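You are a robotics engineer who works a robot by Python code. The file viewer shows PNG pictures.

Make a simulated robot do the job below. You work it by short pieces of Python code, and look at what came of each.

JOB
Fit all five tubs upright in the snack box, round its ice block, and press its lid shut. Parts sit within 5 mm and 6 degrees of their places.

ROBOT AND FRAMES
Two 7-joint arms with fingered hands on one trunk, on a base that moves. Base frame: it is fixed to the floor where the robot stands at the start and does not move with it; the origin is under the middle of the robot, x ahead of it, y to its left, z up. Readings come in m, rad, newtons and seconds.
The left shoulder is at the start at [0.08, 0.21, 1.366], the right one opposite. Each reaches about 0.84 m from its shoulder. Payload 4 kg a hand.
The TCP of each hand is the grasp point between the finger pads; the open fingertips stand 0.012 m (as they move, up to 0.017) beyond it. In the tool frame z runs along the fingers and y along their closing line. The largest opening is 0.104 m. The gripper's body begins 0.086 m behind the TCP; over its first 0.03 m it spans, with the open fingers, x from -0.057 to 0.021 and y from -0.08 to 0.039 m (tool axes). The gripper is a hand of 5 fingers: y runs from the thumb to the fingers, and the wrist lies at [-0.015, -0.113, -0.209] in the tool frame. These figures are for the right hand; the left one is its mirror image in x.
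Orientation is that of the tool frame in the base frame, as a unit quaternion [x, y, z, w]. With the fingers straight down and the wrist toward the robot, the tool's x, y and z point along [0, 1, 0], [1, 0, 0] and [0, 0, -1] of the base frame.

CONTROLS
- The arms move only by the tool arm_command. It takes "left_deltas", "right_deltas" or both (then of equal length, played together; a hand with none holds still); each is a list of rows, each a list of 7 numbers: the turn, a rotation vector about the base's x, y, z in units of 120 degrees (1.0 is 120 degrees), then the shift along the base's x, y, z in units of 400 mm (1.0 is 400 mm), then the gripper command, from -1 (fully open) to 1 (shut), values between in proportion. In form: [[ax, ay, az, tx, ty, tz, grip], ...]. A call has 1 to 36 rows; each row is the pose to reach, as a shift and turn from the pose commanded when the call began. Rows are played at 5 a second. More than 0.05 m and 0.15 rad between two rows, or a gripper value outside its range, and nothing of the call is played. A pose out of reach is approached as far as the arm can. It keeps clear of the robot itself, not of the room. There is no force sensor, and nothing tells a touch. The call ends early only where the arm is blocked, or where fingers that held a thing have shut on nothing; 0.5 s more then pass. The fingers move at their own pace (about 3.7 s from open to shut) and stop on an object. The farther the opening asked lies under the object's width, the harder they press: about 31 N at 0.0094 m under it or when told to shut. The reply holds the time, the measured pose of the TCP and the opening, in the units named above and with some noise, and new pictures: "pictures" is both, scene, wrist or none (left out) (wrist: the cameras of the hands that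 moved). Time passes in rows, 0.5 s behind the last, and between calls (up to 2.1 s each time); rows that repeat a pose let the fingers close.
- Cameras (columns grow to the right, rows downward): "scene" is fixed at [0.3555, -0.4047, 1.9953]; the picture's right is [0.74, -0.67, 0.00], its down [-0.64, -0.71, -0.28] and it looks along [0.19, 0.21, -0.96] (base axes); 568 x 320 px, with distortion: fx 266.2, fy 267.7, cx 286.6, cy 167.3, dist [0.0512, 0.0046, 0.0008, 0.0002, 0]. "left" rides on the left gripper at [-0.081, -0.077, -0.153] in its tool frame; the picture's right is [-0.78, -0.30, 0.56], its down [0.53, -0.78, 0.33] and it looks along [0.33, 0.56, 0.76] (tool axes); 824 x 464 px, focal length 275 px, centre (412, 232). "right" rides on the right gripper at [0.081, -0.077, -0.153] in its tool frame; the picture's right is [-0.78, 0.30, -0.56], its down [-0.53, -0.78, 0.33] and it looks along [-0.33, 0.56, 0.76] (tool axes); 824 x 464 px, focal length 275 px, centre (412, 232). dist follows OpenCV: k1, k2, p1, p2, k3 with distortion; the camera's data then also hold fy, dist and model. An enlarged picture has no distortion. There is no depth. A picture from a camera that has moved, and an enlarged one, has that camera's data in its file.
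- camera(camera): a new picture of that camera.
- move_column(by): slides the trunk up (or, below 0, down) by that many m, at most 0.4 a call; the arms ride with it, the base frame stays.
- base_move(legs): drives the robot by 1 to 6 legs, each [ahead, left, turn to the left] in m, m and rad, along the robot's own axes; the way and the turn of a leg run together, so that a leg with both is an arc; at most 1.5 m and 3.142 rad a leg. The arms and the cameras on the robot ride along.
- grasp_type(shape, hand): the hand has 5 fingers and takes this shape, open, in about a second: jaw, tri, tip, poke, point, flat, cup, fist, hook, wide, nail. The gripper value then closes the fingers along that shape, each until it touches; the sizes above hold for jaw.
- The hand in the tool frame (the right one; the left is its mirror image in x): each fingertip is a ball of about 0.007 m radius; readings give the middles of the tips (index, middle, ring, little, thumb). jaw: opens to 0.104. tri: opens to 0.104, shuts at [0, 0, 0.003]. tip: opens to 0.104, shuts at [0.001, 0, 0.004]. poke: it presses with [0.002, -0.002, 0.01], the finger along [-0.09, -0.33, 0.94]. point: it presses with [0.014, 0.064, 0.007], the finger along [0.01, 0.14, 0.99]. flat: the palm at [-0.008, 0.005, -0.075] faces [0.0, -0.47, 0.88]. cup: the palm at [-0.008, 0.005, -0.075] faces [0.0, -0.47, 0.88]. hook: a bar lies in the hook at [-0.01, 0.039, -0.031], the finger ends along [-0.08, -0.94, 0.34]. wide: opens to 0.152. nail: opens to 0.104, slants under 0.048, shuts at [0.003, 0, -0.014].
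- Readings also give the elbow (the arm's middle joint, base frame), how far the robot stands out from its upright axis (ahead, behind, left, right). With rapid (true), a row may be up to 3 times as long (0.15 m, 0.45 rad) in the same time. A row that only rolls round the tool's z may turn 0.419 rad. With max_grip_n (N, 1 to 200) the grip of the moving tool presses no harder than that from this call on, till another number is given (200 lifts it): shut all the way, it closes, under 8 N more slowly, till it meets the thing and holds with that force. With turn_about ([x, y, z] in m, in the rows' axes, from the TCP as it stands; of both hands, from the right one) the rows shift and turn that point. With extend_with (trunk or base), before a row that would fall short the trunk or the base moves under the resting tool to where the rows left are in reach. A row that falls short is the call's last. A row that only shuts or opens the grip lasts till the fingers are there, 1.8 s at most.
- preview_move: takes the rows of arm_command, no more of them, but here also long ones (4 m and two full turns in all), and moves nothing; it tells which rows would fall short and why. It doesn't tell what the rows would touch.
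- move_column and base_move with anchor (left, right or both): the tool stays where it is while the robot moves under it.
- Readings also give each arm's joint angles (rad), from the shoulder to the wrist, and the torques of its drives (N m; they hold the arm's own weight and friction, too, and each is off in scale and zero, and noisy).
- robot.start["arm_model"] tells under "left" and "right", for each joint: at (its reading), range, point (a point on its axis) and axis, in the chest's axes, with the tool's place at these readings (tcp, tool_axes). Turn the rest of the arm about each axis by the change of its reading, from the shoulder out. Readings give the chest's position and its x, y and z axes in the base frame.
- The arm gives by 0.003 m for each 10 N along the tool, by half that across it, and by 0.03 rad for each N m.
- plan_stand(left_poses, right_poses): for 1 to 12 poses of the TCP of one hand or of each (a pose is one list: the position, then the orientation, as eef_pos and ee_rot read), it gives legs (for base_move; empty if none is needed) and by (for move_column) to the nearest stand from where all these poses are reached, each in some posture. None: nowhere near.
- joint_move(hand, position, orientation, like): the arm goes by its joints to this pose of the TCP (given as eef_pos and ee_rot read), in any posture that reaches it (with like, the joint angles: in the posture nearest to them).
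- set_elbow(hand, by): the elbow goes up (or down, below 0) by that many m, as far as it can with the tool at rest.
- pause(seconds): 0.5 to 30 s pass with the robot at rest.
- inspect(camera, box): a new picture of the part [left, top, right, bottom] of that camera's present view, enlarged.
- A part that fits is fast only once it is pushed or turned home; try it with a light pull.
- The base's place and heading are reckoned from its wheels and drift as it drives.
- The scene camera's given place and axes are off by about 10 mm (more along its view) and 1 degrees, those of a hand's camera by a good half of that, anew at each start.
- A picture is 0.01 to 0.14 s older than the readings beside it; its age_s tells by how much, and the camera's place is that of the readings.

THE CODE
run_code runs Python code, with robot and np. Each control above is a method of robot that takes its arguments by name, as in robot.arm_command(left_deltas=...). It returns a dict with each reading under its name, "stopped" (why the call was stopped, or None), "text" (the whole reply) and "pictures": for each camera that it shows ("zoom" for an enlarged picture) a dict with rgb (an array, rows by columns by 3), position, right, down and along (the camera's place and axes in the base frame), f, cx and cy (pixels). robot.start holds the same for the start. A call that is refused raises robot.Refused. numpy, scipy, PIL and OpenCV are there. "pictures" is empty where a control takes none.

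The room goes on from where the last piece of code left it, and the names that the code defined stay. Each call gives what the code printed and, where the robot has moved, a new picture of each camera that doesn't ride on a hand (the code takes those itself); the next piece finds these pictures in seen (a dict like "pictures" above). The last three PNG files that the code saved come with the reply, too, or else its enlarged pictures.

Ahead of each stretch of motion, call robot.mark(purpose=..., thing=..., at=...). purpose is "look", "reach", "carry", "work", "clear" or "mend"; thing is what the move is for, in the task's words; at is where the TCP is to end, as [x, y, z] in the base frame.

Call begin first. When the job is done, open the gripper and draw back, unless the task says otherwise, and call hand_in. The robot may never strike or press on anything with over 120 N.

Request:
begin()

```text
The code runs in /workdir/runs/start0.
time_s: 0.0
left_eef_pos: [0.4222, -0.0667, 1.0479]
left_ee_rot: [0.707, 0.707, 0.0, -0.001]
left_gripper_width: 0.1035
left_shape: jaw
left_fingertips: [[-0.0059, 0.0581, 0.0027], [0.0112, 0.0595, 0.0038], [0.0275, 0.0597, 0.0001], [0.0437, 0.0568, -0.0182], [-0.0002, -0.0589, 0.0017]]
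left_joint angles: [-0.674, 0.419, -0.227, 1.714, -0.403, -1.684, 0.764]
left_joint torques: [-0.14, 9.04, -0.1, 4.52, -0.58, 0.68, -0.14]
left_elbow: [0.1631, 0.1537, 1.0841]
right_eef_pos: [0.3384, -0.3596, 1.1072]
right_ee_rot: [0.707, 0.707, 0.0, -0.001]
right_gripper_width: 0.1037
right_shape: jaw
right_fingertips: [[0.0061, 0.058, 0.0029], [-0.0112, 0.0591, 0.0042], [-0.0283, 0.0597, 0.0], [-0.0432, 0.0568, -0.019], [-0.0001, -0.0589, 0.0023]]
right_joint angles: [0.588, 0.241, 0.286, 2.251, 0.461, -1.998, -0.583]
right_joint torques: [0.33, 5.91, -0.03, 3.61, 0.39, 0.62, 0.0]
right_elbow: [0.1247, -0.2358, 1.0708]
trunk travel left (down, up): [-0.741, 0.099]
robot x, y, heading: [-0.0004, 0.0013, 0.001]
stands out: [0.499, 0.27, 0.299, 0.423]
chest position: [0.0025, -0.0012, 1.3659]
chest axes: [[1.0, 0.0, -0.0017], [0.0, 1.0, 0.001], [0.0017, -0.001, 1.0]]
at 0 s; pictures: scene
```

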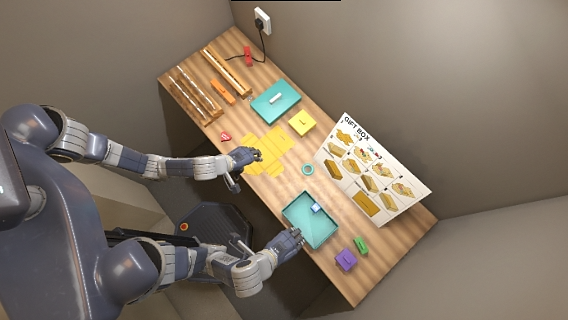

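```python
print(robot.start.keys())
print(robot.start['text'])
from PIL import Image
import cv2
def save(p,name):
    Image.fromarray(p['rgb']).save(name)
r=robot.inspect(camera='scene',box=[260,170,380,290]); z1=r['pictures']['zoom']; save(z1,'z1.png'); print({k:v for k,v in z1.items() if k!='rgb'}, z1['rgb'].shape)
r=robot.inspect(camera='scene',box=[210,70,330,190]); z2=r['pictures']['zoom']; save(z2,'z2.png')
r=robot.inspect(camera='scene',box=[140,20,450,320]); z3=r['pictures']['zoom']; save(z3,'z3.png')
```

```text
dict_keys(['stopped', 'text', 'time_s', 'left_eef_pos', 'left_ee_rot', 'left_gripper_width', 'left_shape', 'left_fingertips', 'left_joint angles', 'left_joint torques', 'left_elbow', 'right_eef_pos', 'right_ee_rot', 'right_gripper_width', 'right_shape', 'right_fingertips', 'right_joint angles', 'right_joint torques', 'right_elbow', 'trunk travel left (down, up)', 'robot x, y, heading', 'stands out', 'chest position', 'chest axes', 'pictures', 'arm_model'])
time_s: 0.0
left_eef_pos: [0.4222, -0.0667, 1.0479]
left_ee_rot: [0.707, 0.707, 0.0, -0.001]
left_gripper_width: 0.1035
left_shape: jaw
left_fingertips: [[-0.0059, 0.0581, 0.0027], [0.0112, 0.0595, 0.0038], [0.0275, 0.0597, 0.0001], [0.0437, 0.0568, -0.0182], [-0.0002, -0.0589, 0.0017]]
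left_joint angles: [-0.674, 0.419, -0.227, 1.714, -0.403, -1.684, 0.764]
left_joint torques: [-0.14, 9.04, -0.1, 4.52, -0.58, 0.68, -0.14]
left_elbow: [0.1631, 0.1537, 1.0841]
right_eef_pos: [0.3384, -0.3596, 1.1072]
right_ee_rot: [0.707, 0.707, 0.0, -0.001]
right_gripper_width: 0.1037
right_shape: jaw
right_fingertips: [[0.0061, 0.058, 0.0029], [-0.0112, 0.0591, 0.0042], [-0.0283, 0.0597, 0.0], [-0.0432, 0.0568, -0.019], [-0.0001, -0.0589, 0.0023]]
right_joint angles: [0.588, 0.241, 0.286, 2.251, 0.461, -1.998, -0.583]
right_joint torques: [0.33, 5.91, -0.03, 3.61, 0.39, 0.62, 0.0]
right_elbow: [0.1247, -0.2358, 1.0708]
trunk travel left (down, up): [-0.741, 0.099]
robot x, y, heading: [-0.0004, 0.0013, 0.001]
stands out: [0.499, 0.27, 0.299, 0.423]
chest position: [0.0025, -0.0012, 1.3659]
chest axes: [[1.0, 0.0, -0.0017], [0.0, 1.0, 0.001], [0.0017, -0.001, 1.0]]
{'position': array([ 0.3555, -0.4047,  1.9953]), 'right': array([ 0.7434, -0.6688,  0.    ]), 'down': array([-0.6414, -0.713 , -0.2832]), 'along': array([ 0.1894,  0.2105, -0.9591]), 'f': 720.1, 'cx': 194.4, 'cy': -7.1, 'age_s': 0.03} (319, 568, 3)
at 0 s; pictures: z1.png, z2.png, z3.png
```

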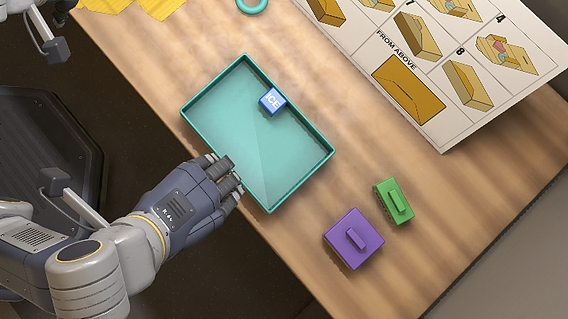

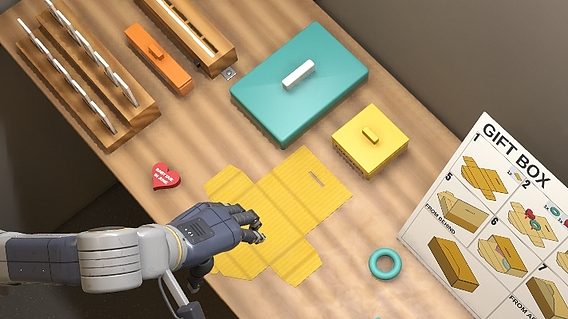

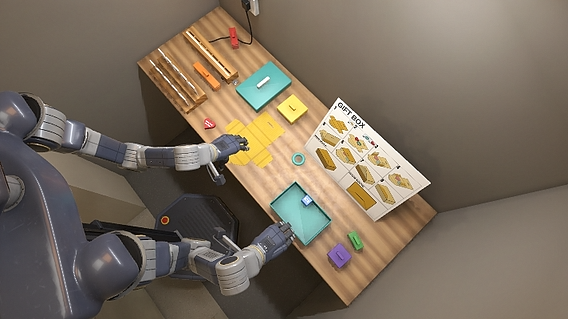

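```python
def zoom(cam,box,name,scale=2):
    r=robot.inspect(camera=cam,box=box); z=r['pictures']['zoom']
    im=Image.fromarray(z['rgb']); im=im.resize((im.width*scale,im.height*scale),Image.BICUBIC); im.save(name)
    print(name,{k:v for k,v in z.items() if k!='rgb'}, z['rgb'].shape)
    return z
zb=zoom('scene',[262,186,368,252],'z1.png')
zr=zoom('scene',[185,38,291,108],'z2.png')
zl=zoom('scene',[232,74,338,140],'z3.png')
```

```text
z1.png {'position': array([ 0.3555, -0.4047,  1.9953]), 'right': array([ 0.7434, -0.6688,  0.    ]), 'down': array([-0.6414, -0.713 , -0.2832]), 'along': array([ 0.1894,  0.2105, -0.9591]), 'f': 1302.6, 'cx': 146.0, 'cy': -90.6, 'age_s': 0.03} (319, 568, 3)
z2.png {'position': array([ 0.3555, -0.4047,  1.9953]), 'right': array([ 0.7434, -0.6688,  0.    ]), 'down': array([-0.6414, -0.713 , -0.2832]), 'along': array([ 0.1894,  0.2105, -0.9591]), 'f': 1234.6, 'cx': 507.2, 'cy': 590.1, 'age_s': 0.03} (319, 568, 3)
z3.png {'position': array([ 0.3555, -0.4047,  1.9953]), 'right': array([ 0.7434, -0.6688,  0.    ]), 'down': array([-0.6414, -0.713 , -0.2832]), 'along': array([ 0.1894,  0.2105, -0.9591]), 'f': 1302.6, 'cx': 291.7, 'cy': 451.4, 'age_s': 0.03} (319, 568, 3)
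at 0 s; pictures: z1.png, z2.png, z3.png
```

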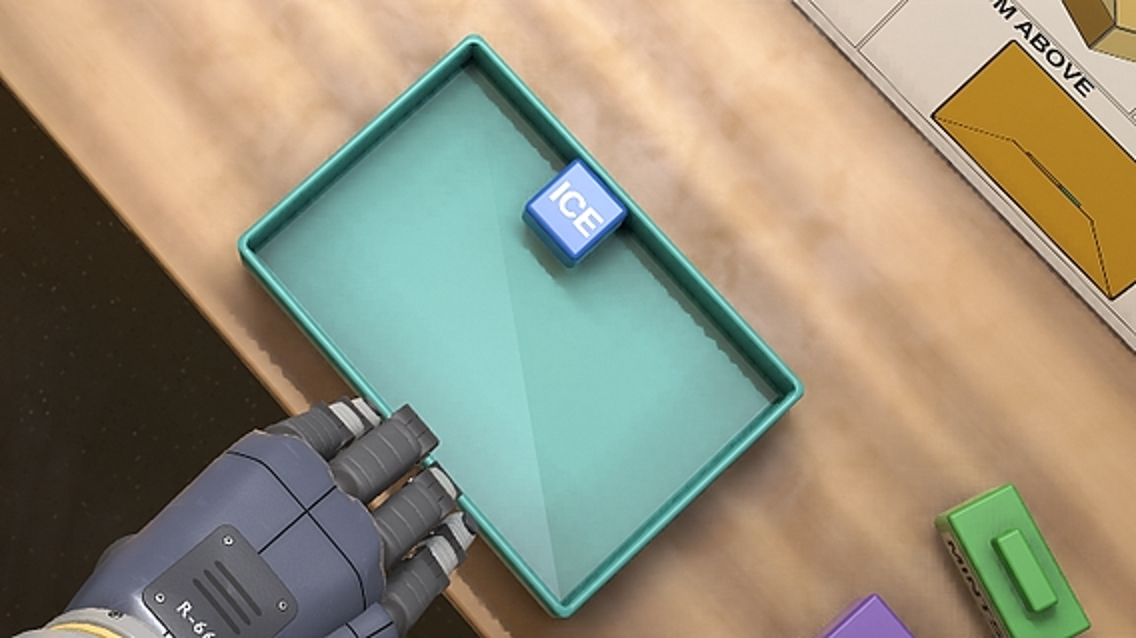

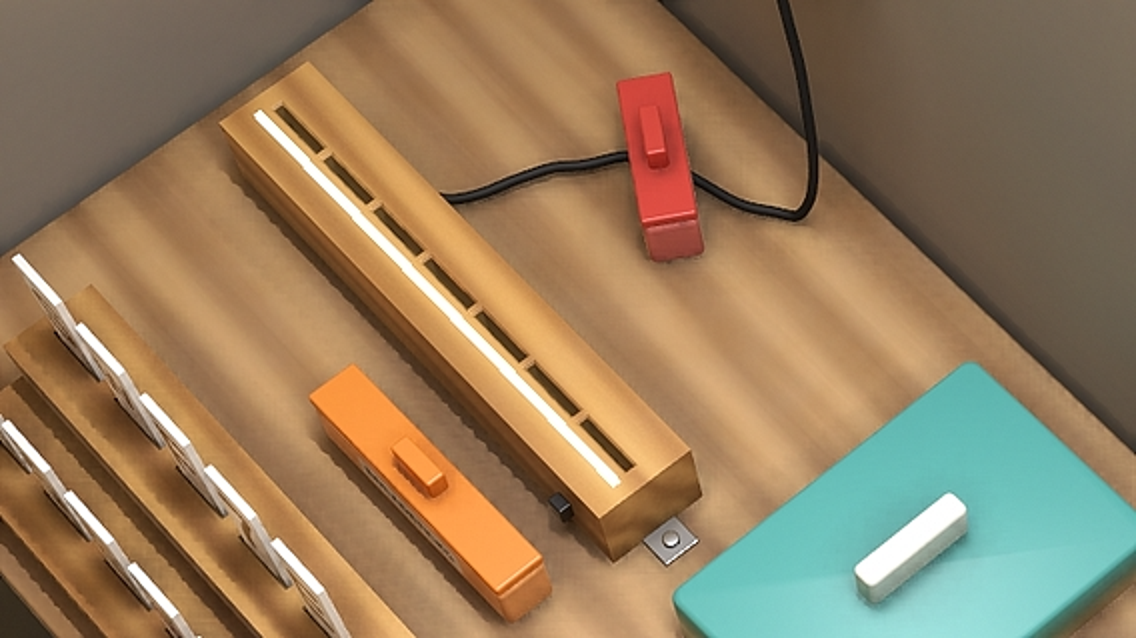

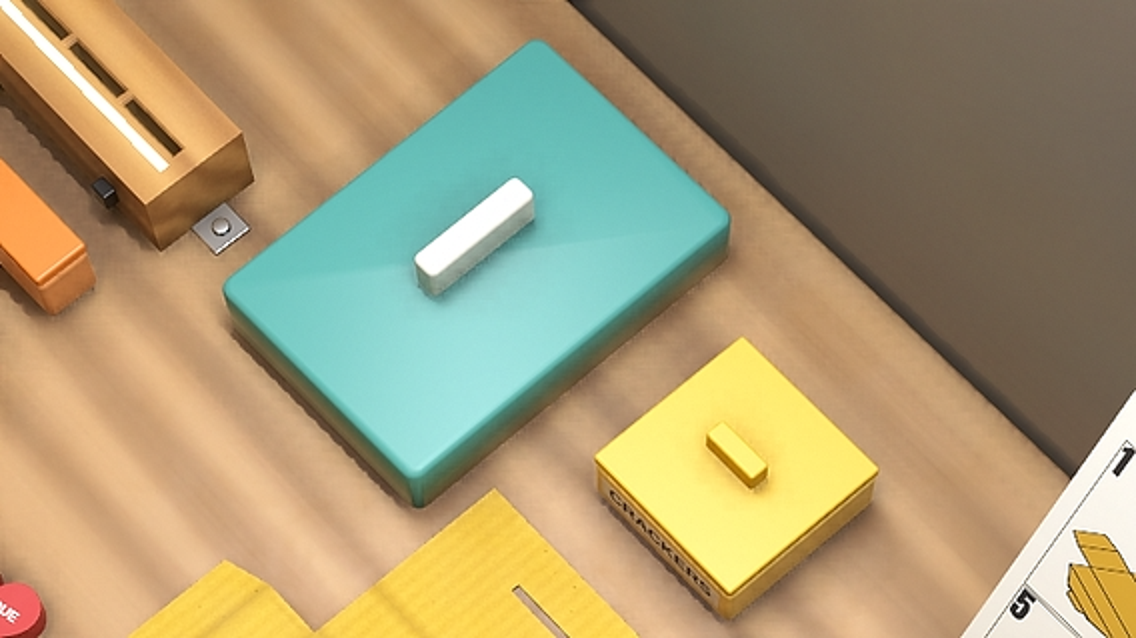

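```python
pl=robot.camera(camera='left')['pictures']['left']; save(pl,'l.png')
pr=robot.camera(camera='right')['pictures']['right']; save(pr,'r.png')
for p in (pl,pr): print({k:v for k,v in p.items() if k!='rgb'})
zp=zoom('scene',[305,225,400,278],'z1.png')
print(robot.start['arm_model'])
```

```text
{'position': array([ 0.3464, -0.1471,  1.1999]), 'right': array([-0.2963, -0.7761, -0.5566]), 'down': array([-0.777 ,  0.5348, -0.3321]), 'along': array([ 0.5554,  0.334 , -0.7615]), 'f': 275.4, 'cx': 412.0, 'cy': 232.0, 'age_s': 0.017}
{'position': array([ 0.2625, -0.2801,  1.2598]), 'right': array([ 0.2949, -0.7775,  0.5555]), 'down': array([-0.7776, -0.533 , -0.3332]), 'along': array([ 0.5552, -0.3337, -0.7618]), 'f': 275.4, 'cx': 412.0, 'cy': 232.0, 'age_s': 0.048}
z1.png {'position': array([ 0.3555, -0.4047,  1.9953]), 'right': array([ 0.7434, -0.6688,  0.    ]), 'down': array([-0.6414, -0.713 , -0.2832]), 'along': array([ 0.1894,  0.2105, -0.9591]), 'f': 1611.5, 'cx': -110.1, 'cy': -341.9, 'age_s': 0.03} (319, 568, 3)
{'left': {'at': [-0.67352, 0.41853, -0.22777, 1.71391, -0.40335, -1.68442, 0.76498], 'range': [[-1.8675, 1.8675], [-1.15192, 2.16421], [-2.56563, 2.56563], [0.03491, 2.56563], [-2.86234, 2.86234], [-2.00713, 2.00713], [-3.00197, 3.00197]], 'point': [[0.0775, 0.2114, 0.07], [0.0776, 0.2113, 0.0], [0.1064, 0.1884, -0.0821], [0.1623, 0.1496, -0.2818], [0.2027, 0.0908, -0.2146], [0.3053, -0.0495, -0.1077], [0.3476, -0.0495, -0.1635]], 'axis': [[-0.0017, 0.001, 1.0], [-0.6238, -0.7816, -0.0003], [-0.3193, 0.2544, 0.9129], [-0.7687, -0.6328, -0.0925], [-0.5029, 0.6875, -0.5238], [-0.552, -0.7219, -0.4174], [-0.6038, 0.0008, 0.7971]], 'slides': [False, False, False, False, False, False, False], 'tcp': [0.4193, -0.0647, -0.3166], 'tool_axes': [[-0.0001, 1.0, -0.001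], [1.0, 0.0001, 0.0025], [0.0025, -0.001, -1.0]]}, 'right': {'at': [0.588, 0.24051, 0.28641, 2.2513, 0.46042, -1.99875, -0.58311], 'range': [[-1.8675, 1.8675], [-1.15192, 2.16421], [-2.56563, 2.56563], [0.03491, 2.56563], [-2.86234, 2.86234], [-2.00713, 2.00713], [-3.00197, 3.00197]], 'point': [[0.0775, -0.2086, 0.0704], [0.0776, -0.2087, 0.0004], [0.0956, -0.2206, -0.0869], [0.1252, -0.2336, -0.2954], [0.1484, -0.2701, -0.2074], [0.2207, -0.3722, -0.0463], [0.263, -0.3722, -0.1021]], 'axis': [[0.0017, -0.001, -1.0], [-0.5546, -0.8321, -0.0002], [0.1999, -0.1331, -0.9707], [-0.7602, -0.6461, -0.068], [0.3547, -0.5004, 0.7898], [-0.4392, -0.8349, -0.3317], [0.6038, -0.0009, -0.7971]], 'slides': [False, False, False, False, False, False, False], 'tcp': [0.3347, -0.3574, -0.2552], 'tool_axes': [[0.0003, 1.0, -0.0009], [1.0, -0.0003, 0.0025], [0.0025, -0.0009, -1.0]]}}
at 0 s; pictures: l.png, r.png, z1.png
```

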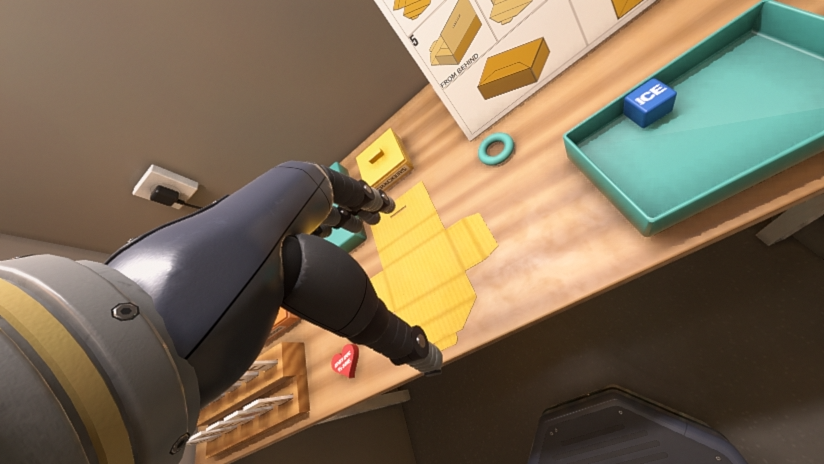

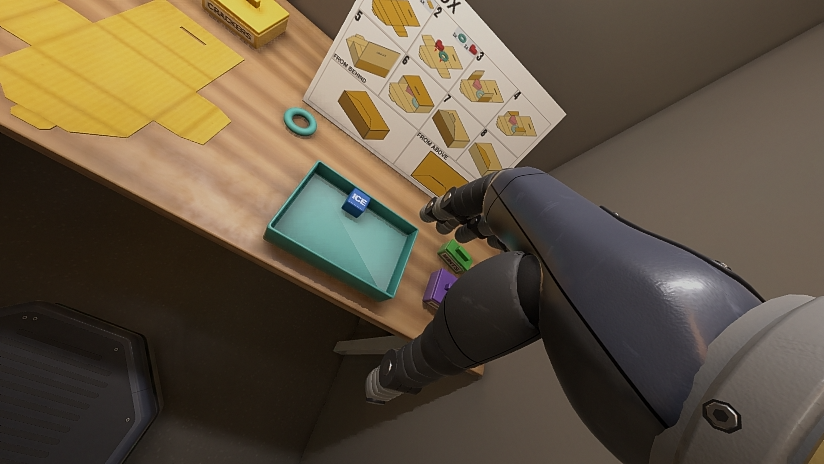

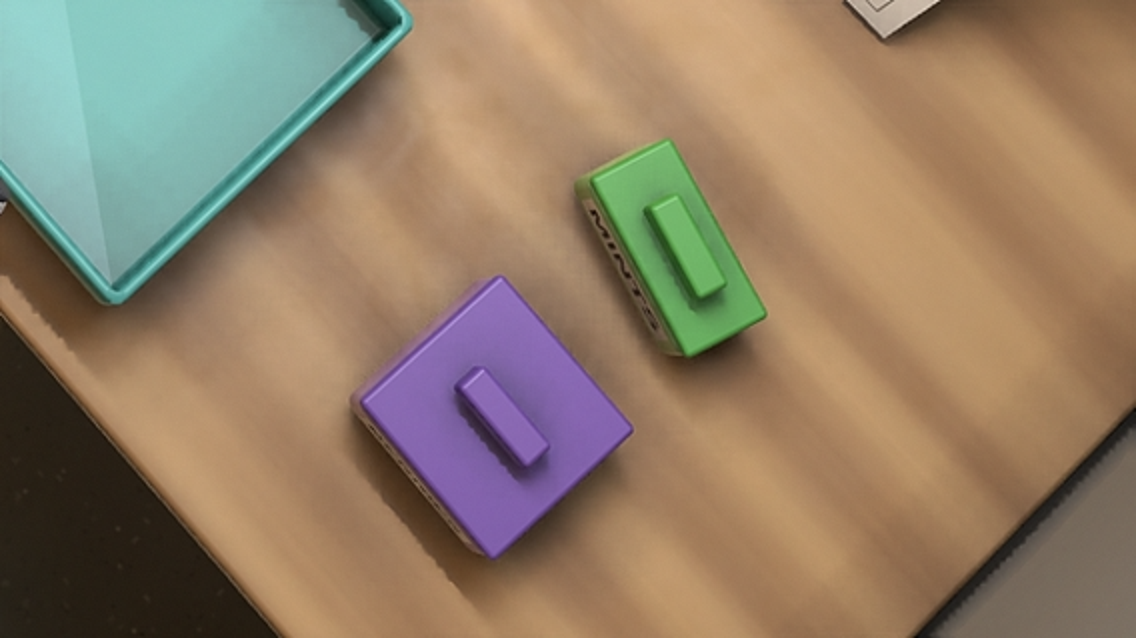

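```python
zLb=zoom('left',[540,0,824,250],'z1.png',scale=2)
zRb=zoom('right',[250,150,490,320],'z2.png',scale=2)
zRy=zoom('right',[160,0,340,150],'z3.png',scale=2)
```

```text
z1.png {'position': array([ 0.3464, -0.1471,  1.1999]), 'right': array([-0.2963, -0.7761, -0.5566]), 'down': array([-0.777 ,  0.5348, -0.3321]), 'along': array([ 0.5554,  0.334 , -0.7615]), 'f': 511.1, 'cx': 59.3, 'cy': 430.6, 'age_s': 0.017} (464, 824, 3)
z2.png {'position': array([ 0.2625, -0.2801,  1.2598]), 'right': array([ 0.2949, -0.7775,  0.5555]), 'down': array([-0.7776, -0.533 , -0.3332]), 'along': array([ 0.5552, -0.3337, -0.7618]), 'f': 751.6, 'cx': 526.6, 'cy': 223.8, 'age_s': 0.048} (464, 824, 3)
z3.png {'position': array([ 0.2625, -0.2801,  1.2598]), 'right': array([ 0.2949, -0.7775,  0.5555]), 'down': array([-0.7776, -0.533 , -0.3332]), 'along': array([ 0.5552, -0.3337, -0.7618]), 'f': 851.8, 'cx': 913.1, 'cy': 717.7, 'age_s': 0.048} (464, 824, 3)
at 0 s; pictures: z1.png, z2.png, z3.png
```

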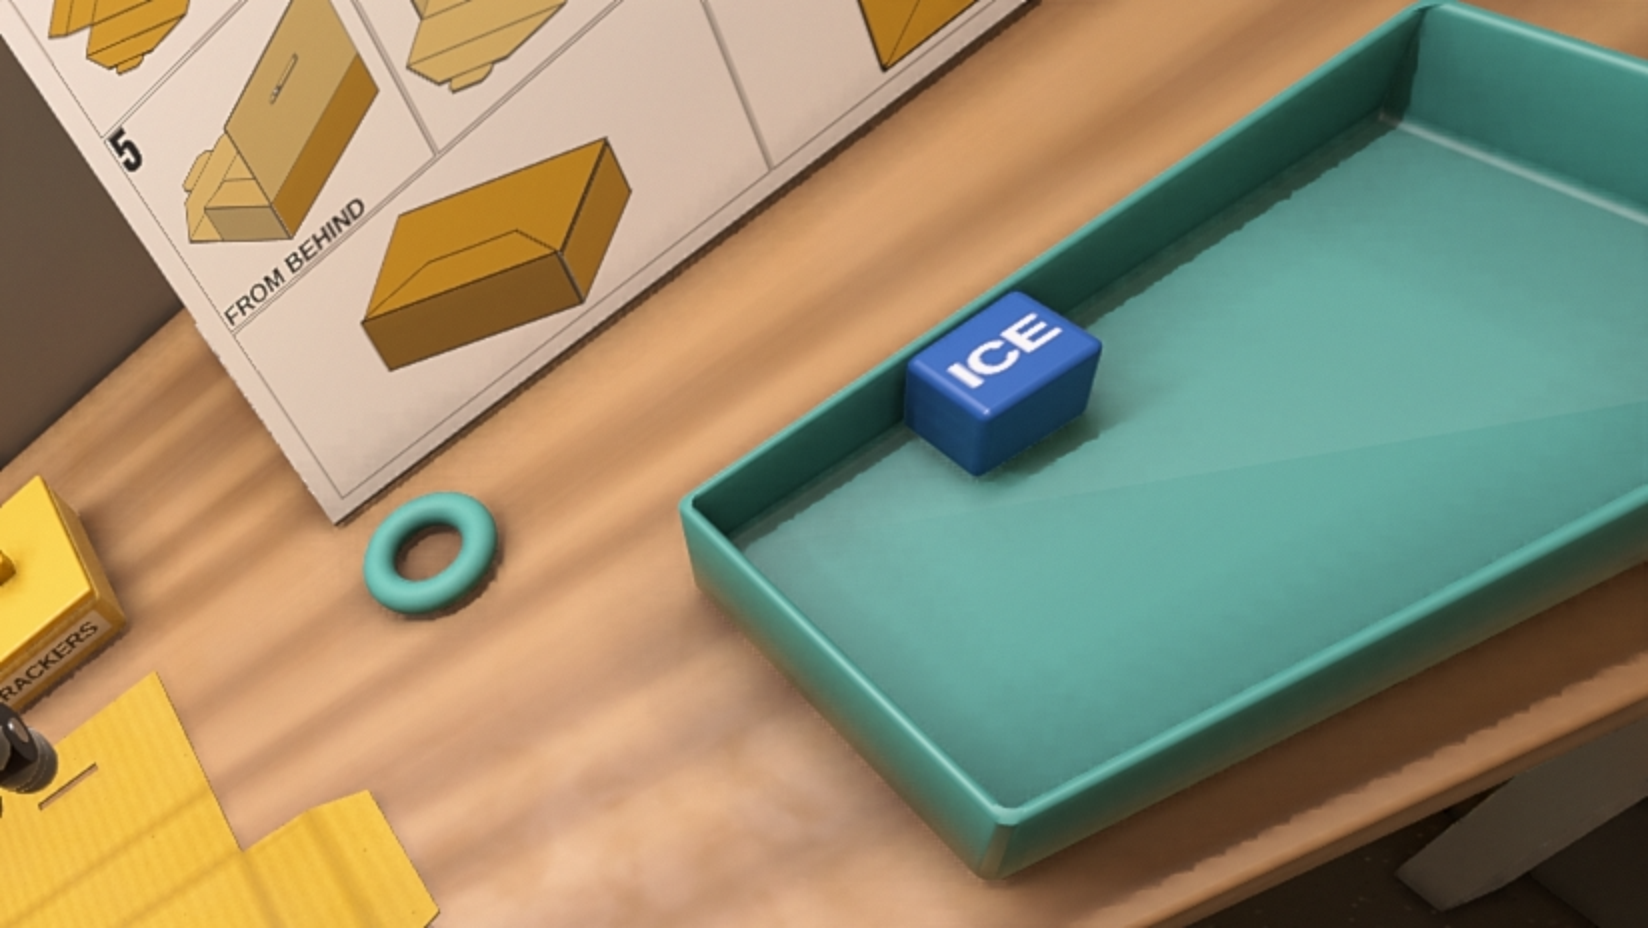

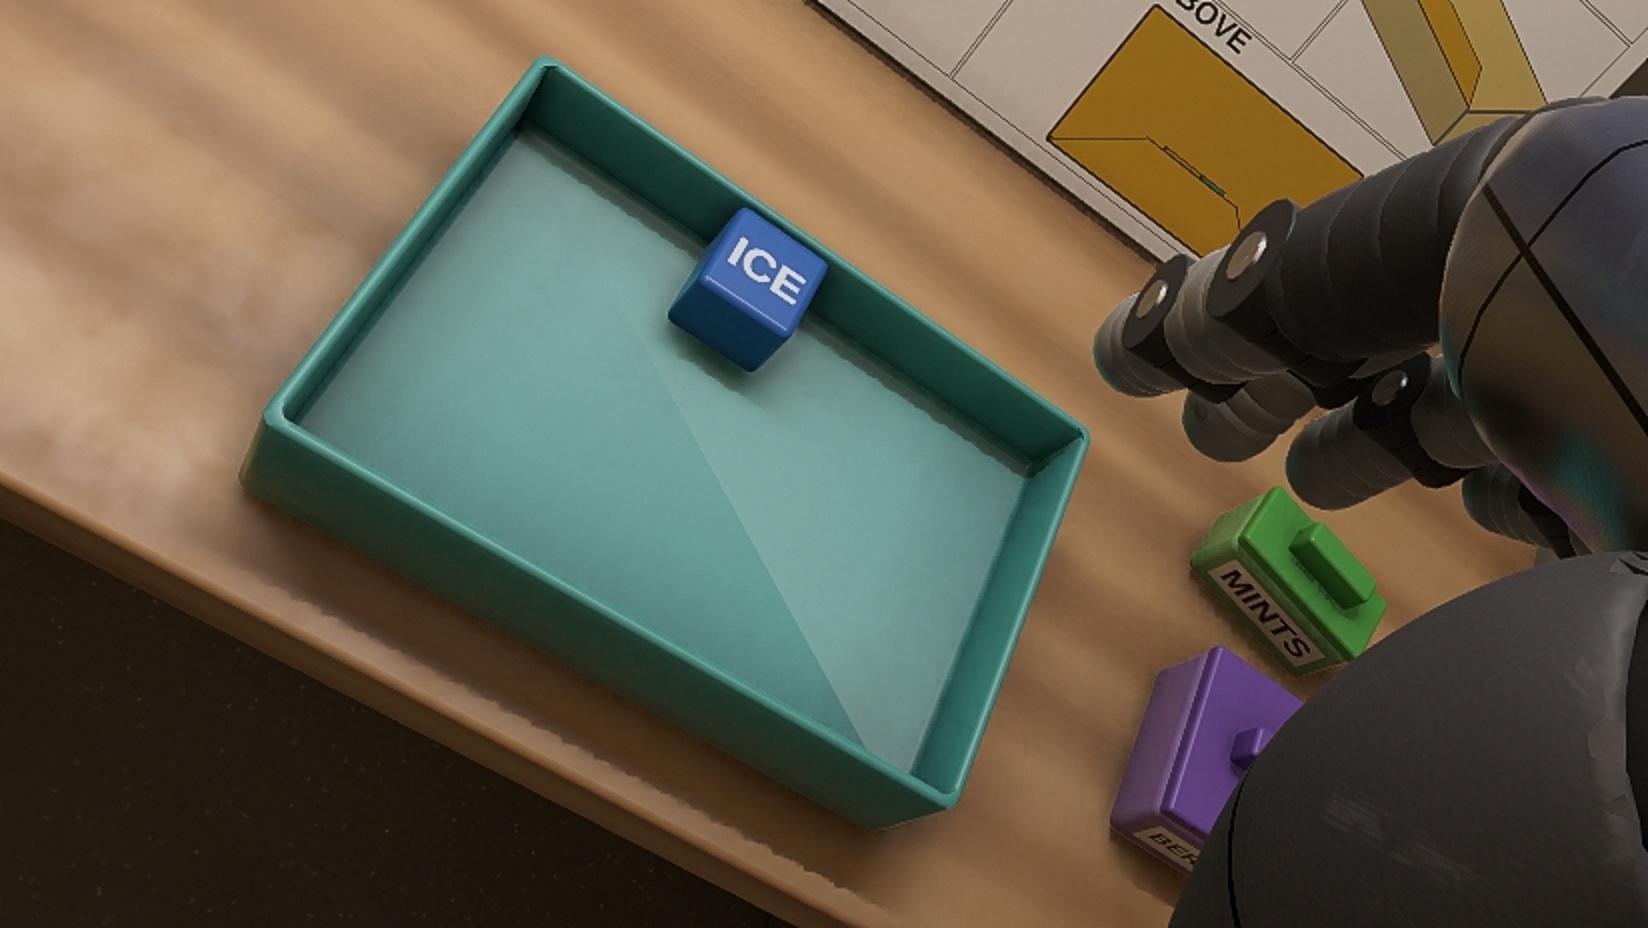

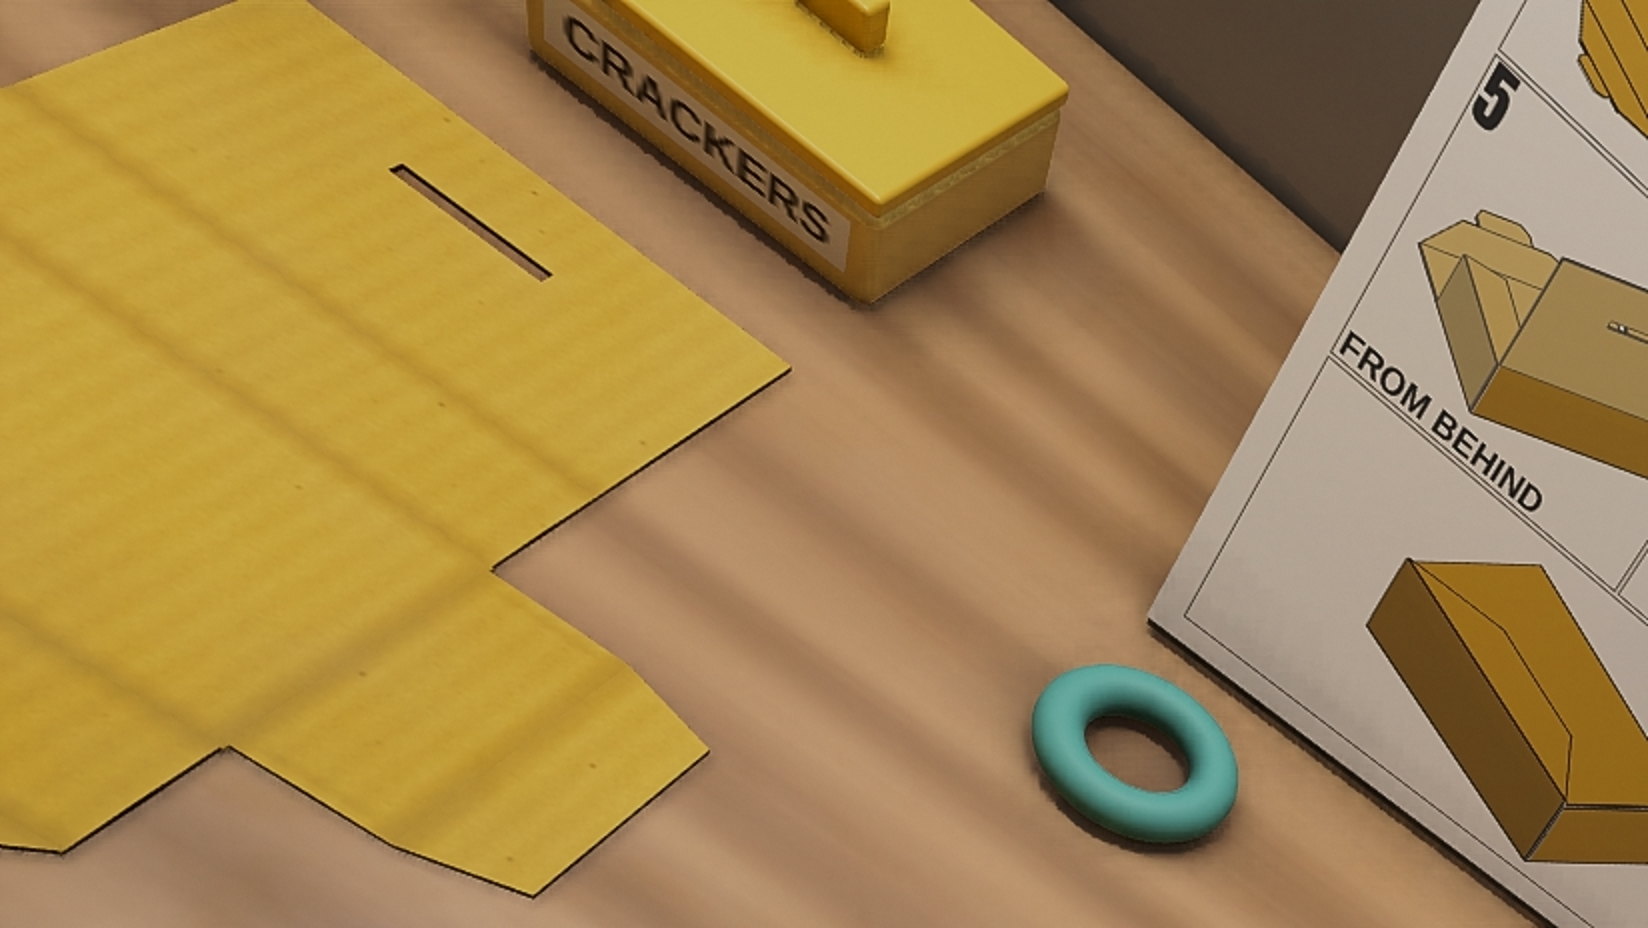

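```python
np.set_printoptions(precision=4,suppress=True,linewidth=160)
def ray(p,u,v,s=1):
    d=np.array(p['along'])+np.array(p['right'])*(u/s-p['cx'])/p['f']+np.array(p['down'])*(v/s-p['cy'])/p['f']
    return np.array(p['position']),d/np.linalg.norm(d)
def tri(*rays):
    A=np.zeros((3,3));b=np.zeros(3)
    for o,d in rays:
        M=np.eye(3)-np.outer(d,d);A+=M;b+=M@o
    x=np.linalg.solve(A,b)
    return x,[round(float(np.linalg.norm(np.cross(x-o,d))),4) for o,d in rays]
def onz(p,u,v,z,s=1):
    o,d=ray(p,u,v,s);return o+d*(z-o[2])/d[2]
def proj(p,X):
    X=np.atleast_2d(X)-np.array(p['position'])
    zz=X@np.array(p['along'])
    return np.c_[p['cx']+p['f']*(X@np.array(p['right']))/zz,p['cy']+p['f']*(X@np.array(p['down']))/zz]
pts={'FL':[(zb,473,40),(zLb,688,503),(zRb,545,63)],
'NL':[(zb,244,245),(zLb,1005,815),(zRb,274,415)],
'FR':[(zb,798,390),(zLb,1428,3),(zRb,1085,435)],
'NR':[(zb,563,610),(zRb,950,798)],
'iceNL':[(zb,528,210),(zLb,985,413),(zRb,700,275)],
'iceNR':[(zb,577,258),(zLb,1099,343),(zRb,792,333)],
'card1':[(zLb,157,673),(zRy,790,369)],
'card2':[(zLb,369,791),(zRy,709,751)],
'card3':[(zLb,243,850),(zRy,493,569)],
'ring':[(zLb,430,552),(zRy,1135,752)],
'poster':[(zLb,337,522),(zRy,1148,620)],
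'yNR':[(zl,727,592),(zRy,880,203)],
'yFR':[(zl,879,467),(zRy,1068,92)],
}
for k,v in pts.items():
    print(k,*tri(*[ray(p,a,b,2) for p,a,b in v]))
    if len(v)==3: print('   hands only',*tri(*[ray(p,a,b,2) for p,a,b in v[1:]]))
```

```text
FL [ 0.583  -0.2614  0.8403] [0.0229, 0.0135, 0.0134]
   hands only [ 0.581  -0.2496  0.8501] [0.0067, 0.0067]
NL [ 0.4441 -0.262   0.8121] [0.0184, 0.0073, 0.0167]
   hands only [ 0.4366 -0.2497  0.8435] [0.0066, 0.0066]
FR [ 0.5842 -0.4817  0.8389] [0.0132, 0.0108, 0.0062]
   hands only [ 0.5883 -0.4763  0.8406] [0.0058, 0.0058]
NR [ 0.4395 -0.4879  0.8141] [0.0035, 0.0035]
iceNL [ 0.5519 -0.338   0.8323] [0.0196, 0.0117, 0.0128]
   hands only [ 0.5476 -0.3248  0.8479] [0.0065, 0.0065]
iceNR [ 0.5533 -0.3717  0.8307] [0.0163, 0.0102, 0.01]
   hands only [ 0.5516 -0.3609  0.8418] [0.0054, 0.0054]
card1 [ 0.7179 -0.0337  0.7997] [0.0072, 0.0072]
card2 [ 0.5886 -0.0961  0.7918] [0.0069, 0.0069]
card3 [ 0.599  -0.0311  0.7918] [0.0072, 0.0072]
ring [ 0.6665 -0.1764  0.8092] [0.0071, 0.0071]
poster [ 0.7192 -0.1516  0.8062] [0.0075, 0.0075]
yNR [ 0.726  -0.0675  0.86  ] [0.0204, 0.0204]
yFR [ 0.8273 -0.0667  0.8549] [0.0208, 0.0208]
at 0 s; pictures: none, as the robot has not moved
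```

```python
def rect(p,uv,z,s=2):
    P=np.array([onz(p,u,v,z,s) for u,v in uv])
    e=np.roll(P,-1,0)-P
    print(' centre',P.mean(0),'sides',np.linalg.norm(e,axis=1),'ang',np.degrees(np.arctan2(e[:,1],e[:,0])).round(1))
    return P
Z=0.84
print('box');rect(zb,[(473,40),(798,390),(563,610),(244,245)],Z)
print('ice');rect(zb,[(579,159),(628,211),(577,259),(527,209)],Z)
print('red');rect(zr,[(617,81),(671,71),(697,214),(641,222)],Z)
print('orange');rect(zr,[(309,396),(352,364),(541,556),(497,591)],Z)
print('yellow');rect(zl,[(742,336),(880,467),(727,592),(593,458)],Z)
print('lid');rect(zl,[(539,35),(734,216),(416,480),(219,288)],Z)
print('purple');rect(zp,[(500,274),(635,430),(493,560),(357,402)],Z)
print('green');rect(zp,[(669,138),(768,316),(686,358),(589,178)],Z)
zo=zoom('scene',[150,55,260,135],'z1.png')
zall=zoom('scene',[140,130,400,320],'z2.png')
```

```text
box
 centre [ 0.5052 -0.3861  0.84  ] sides [0.2073 0.139  0.2056 0.1379] ang [-90.2 179.1  89.5  -0.2]
ice
 centre [ 0.5571 -0.3698  0.84  ] sides [0.0312 0.0314 0.0307 0.0325] ang [ -89.8 -179.7   92.3    1.2]
red
 centre [0.8368 0.4283 0.84  ] sides [0.0308 0.0965 0.0311 0.0949] ang [ -29.3 -121.2  147.6   58.6]
orange
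 centre [0.6115 0.3504 0.84  ] sides [0.0294 0.1595 0.0302 0.1599] ang [   0.6  -89.1 -178.7   90.6]
yellow
 centre [ 0.7882 -0.0345  0.84  ] sides [0.0969 0.1    0.0953 0.0991] ang [-89.1 179.1  90.3  -0. ]
lid
 centre [0.7714 0.1359 0.84  ] sides [0.1438 0.2135 0.1445 0.215 ] ang [ -88.9 -179.2   91.7    0.6]
purple
 centre [ 0.5042 -0.6032  0.84  ] sides [0.0662 0.0654 0.0662 0.0661] ang [-92.  177.1  88.6  -2.8]
green
 centre [ 0.59   -0.6064  0.84  ] sides [0.0659 0.0322 0.066  0.0317] ang [-105.6  163.2   74.   -16.9]
z1.png {'position': array([ 0.3555, -0.4047,  1.9953]), 'right': array([ 0.7434, -0.6688,  0.    ]), 'down': array([-0.6414, -0.713 , -0.2832]), 'along': array([ 0.1894,  0.2105, -0.9591]), 'f': 1074.3, 'cx': 609.1, 'cy': 447.0, 'age_s': 0.03} (319, 568, 3)
z2.png {'position': array([ 0.3555, -0.4047,  1.9953]), 'right': array([ 0.7434, -0.6688,  0.    ]), 'down': array([-0.6414, -0.713 , -0.2832]), 'along': array([ 0.1894,  0.2105, -0.9591]), 'f': 456.0, 'cx': 311.3, 'cy': 63.4, 'age_s': 0.03} (319, 568, 3)
at 0 s; pictures: z1.png, z2.png
```

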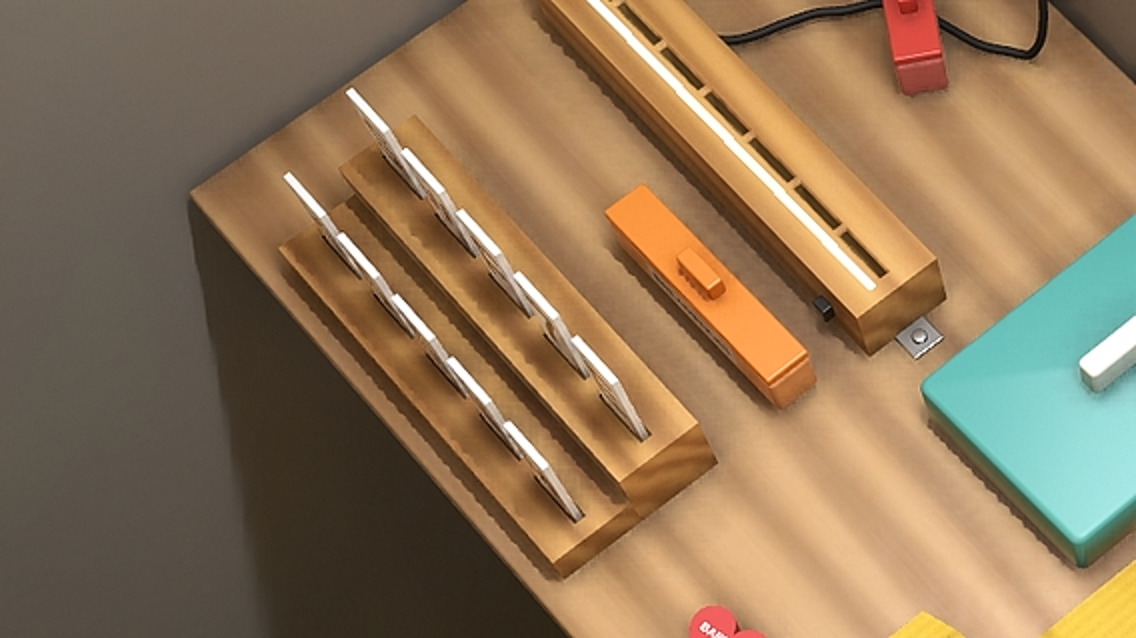

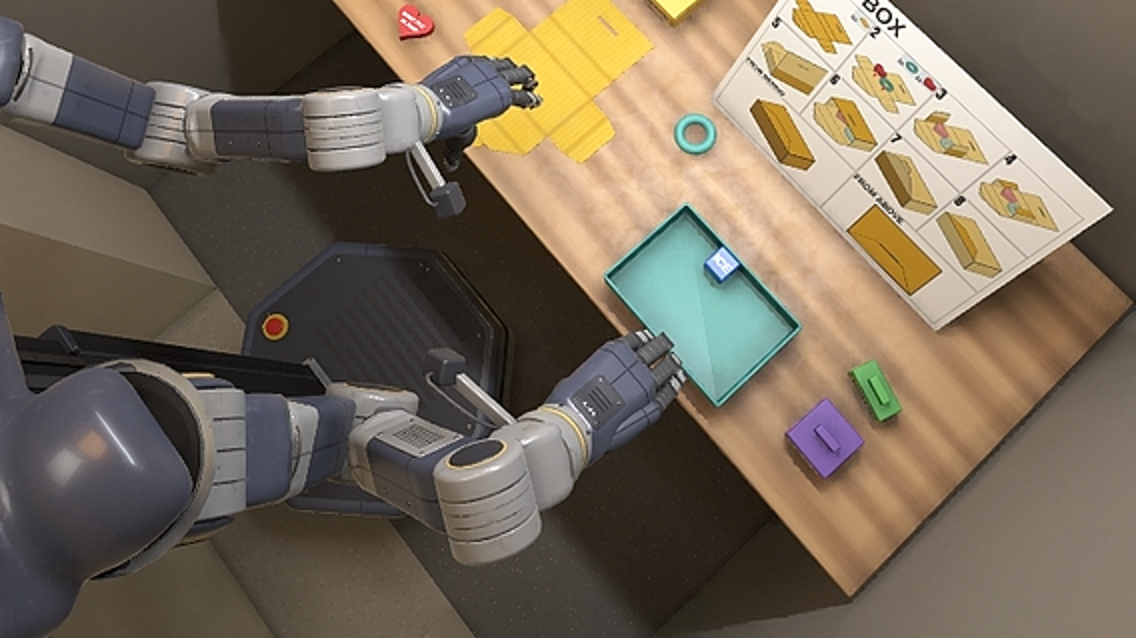

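```python
import time
from scipy.spatial.transform import Rotation as Rot
from scipy.optimize import least_squares
def mosaic(cam,k,box=None):
    W,H=(568,320) if cam=='scene' else (824,464)
    if box is None: box=[0,0,W,H]
    f0,cx0,cy0=(266.2,286.6,167.3) if cam=='scene' else (275.4,412.,232.)
    tw,th=W/k,H/k
    ov=0.9 if cam=='scene' else 1.0
    nx=max(1,int(np.ceil((box[2]-box[0]-tw)/(tw*ov)-1e-6))+1); ny=max(1,int(np.ceil((box[3]-box[1]-th)/(th*ov)-1e-6))+1)
    xs=np.linspace(box[0],max(box[0],box[2]-tw),nx); ys=np.linspace(box[1],max(box[1],box[3]-th),ny)
    F=f0*k;CX=(cx0-box[0])*k;CY=(cy0-box[1])*k
    Wm,Hm=int((box[2]-box[0])*k),int((box[3]-box[1])*k)
    acc=np.zeros((Hm,Wm,3),np.float32);wt=np.zeros((Hm,Wm),np.float32);ps=[]
    for y in ys:
        for x in xs:
            x=min(x,W-tw);y=min(y,H-th)
            z=robot.inspect(camera=cam,box=[float(x),float(y),float(x+tw),float(y+th)])['pictures']['zoom'];ps.append(z)
            s=F/z['f']
            M=np.array([[s,0,CX-0.5-s*(z['cx']-0.5)],[0,s,CY-0.5-s*(z['cy']-0.5)]])
            acc+=cv2.warpAffine(z['rgb'].astype(np.float32),M,(Wm,Hm),flags=cv2.INTER_LINEAR)
            wt+=cv2.warpAffine(np.ones(z['rgb'].shape[:2],np.float32),M,(Wm,Hm),flags=cv2.INTER_LINEAR)
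    out={kk:np.mean([p[kk] for p in ps],0) for kk in ('position','right','down','along')}
    out.update(f=F,cx=CX,cy=CY,cam=cam,rgb=np.clip(acc/np.maximum(wt,1e-3)[...,None],0,255).astype(np.uint8),spread=np.std([p['position'] for p in ps],0))
    return out
t=time.time()
S0=mosaic('scene',6,[150,15,450,315]);print(time.time()-t)
L0=mosaic('left',3);R0=mosaic('right',3);print(time.time()-t, L0['spread'])
save(S0,'S0.png');save(L0,'L0.png');save(R0,'R0.png')
print(robot.camera(camera='scene')['text'])
```

```text
14.994714498519897
28.27232599258423 [0. 0. 0.]
taken
at 0 s; pictures: S0.png
```

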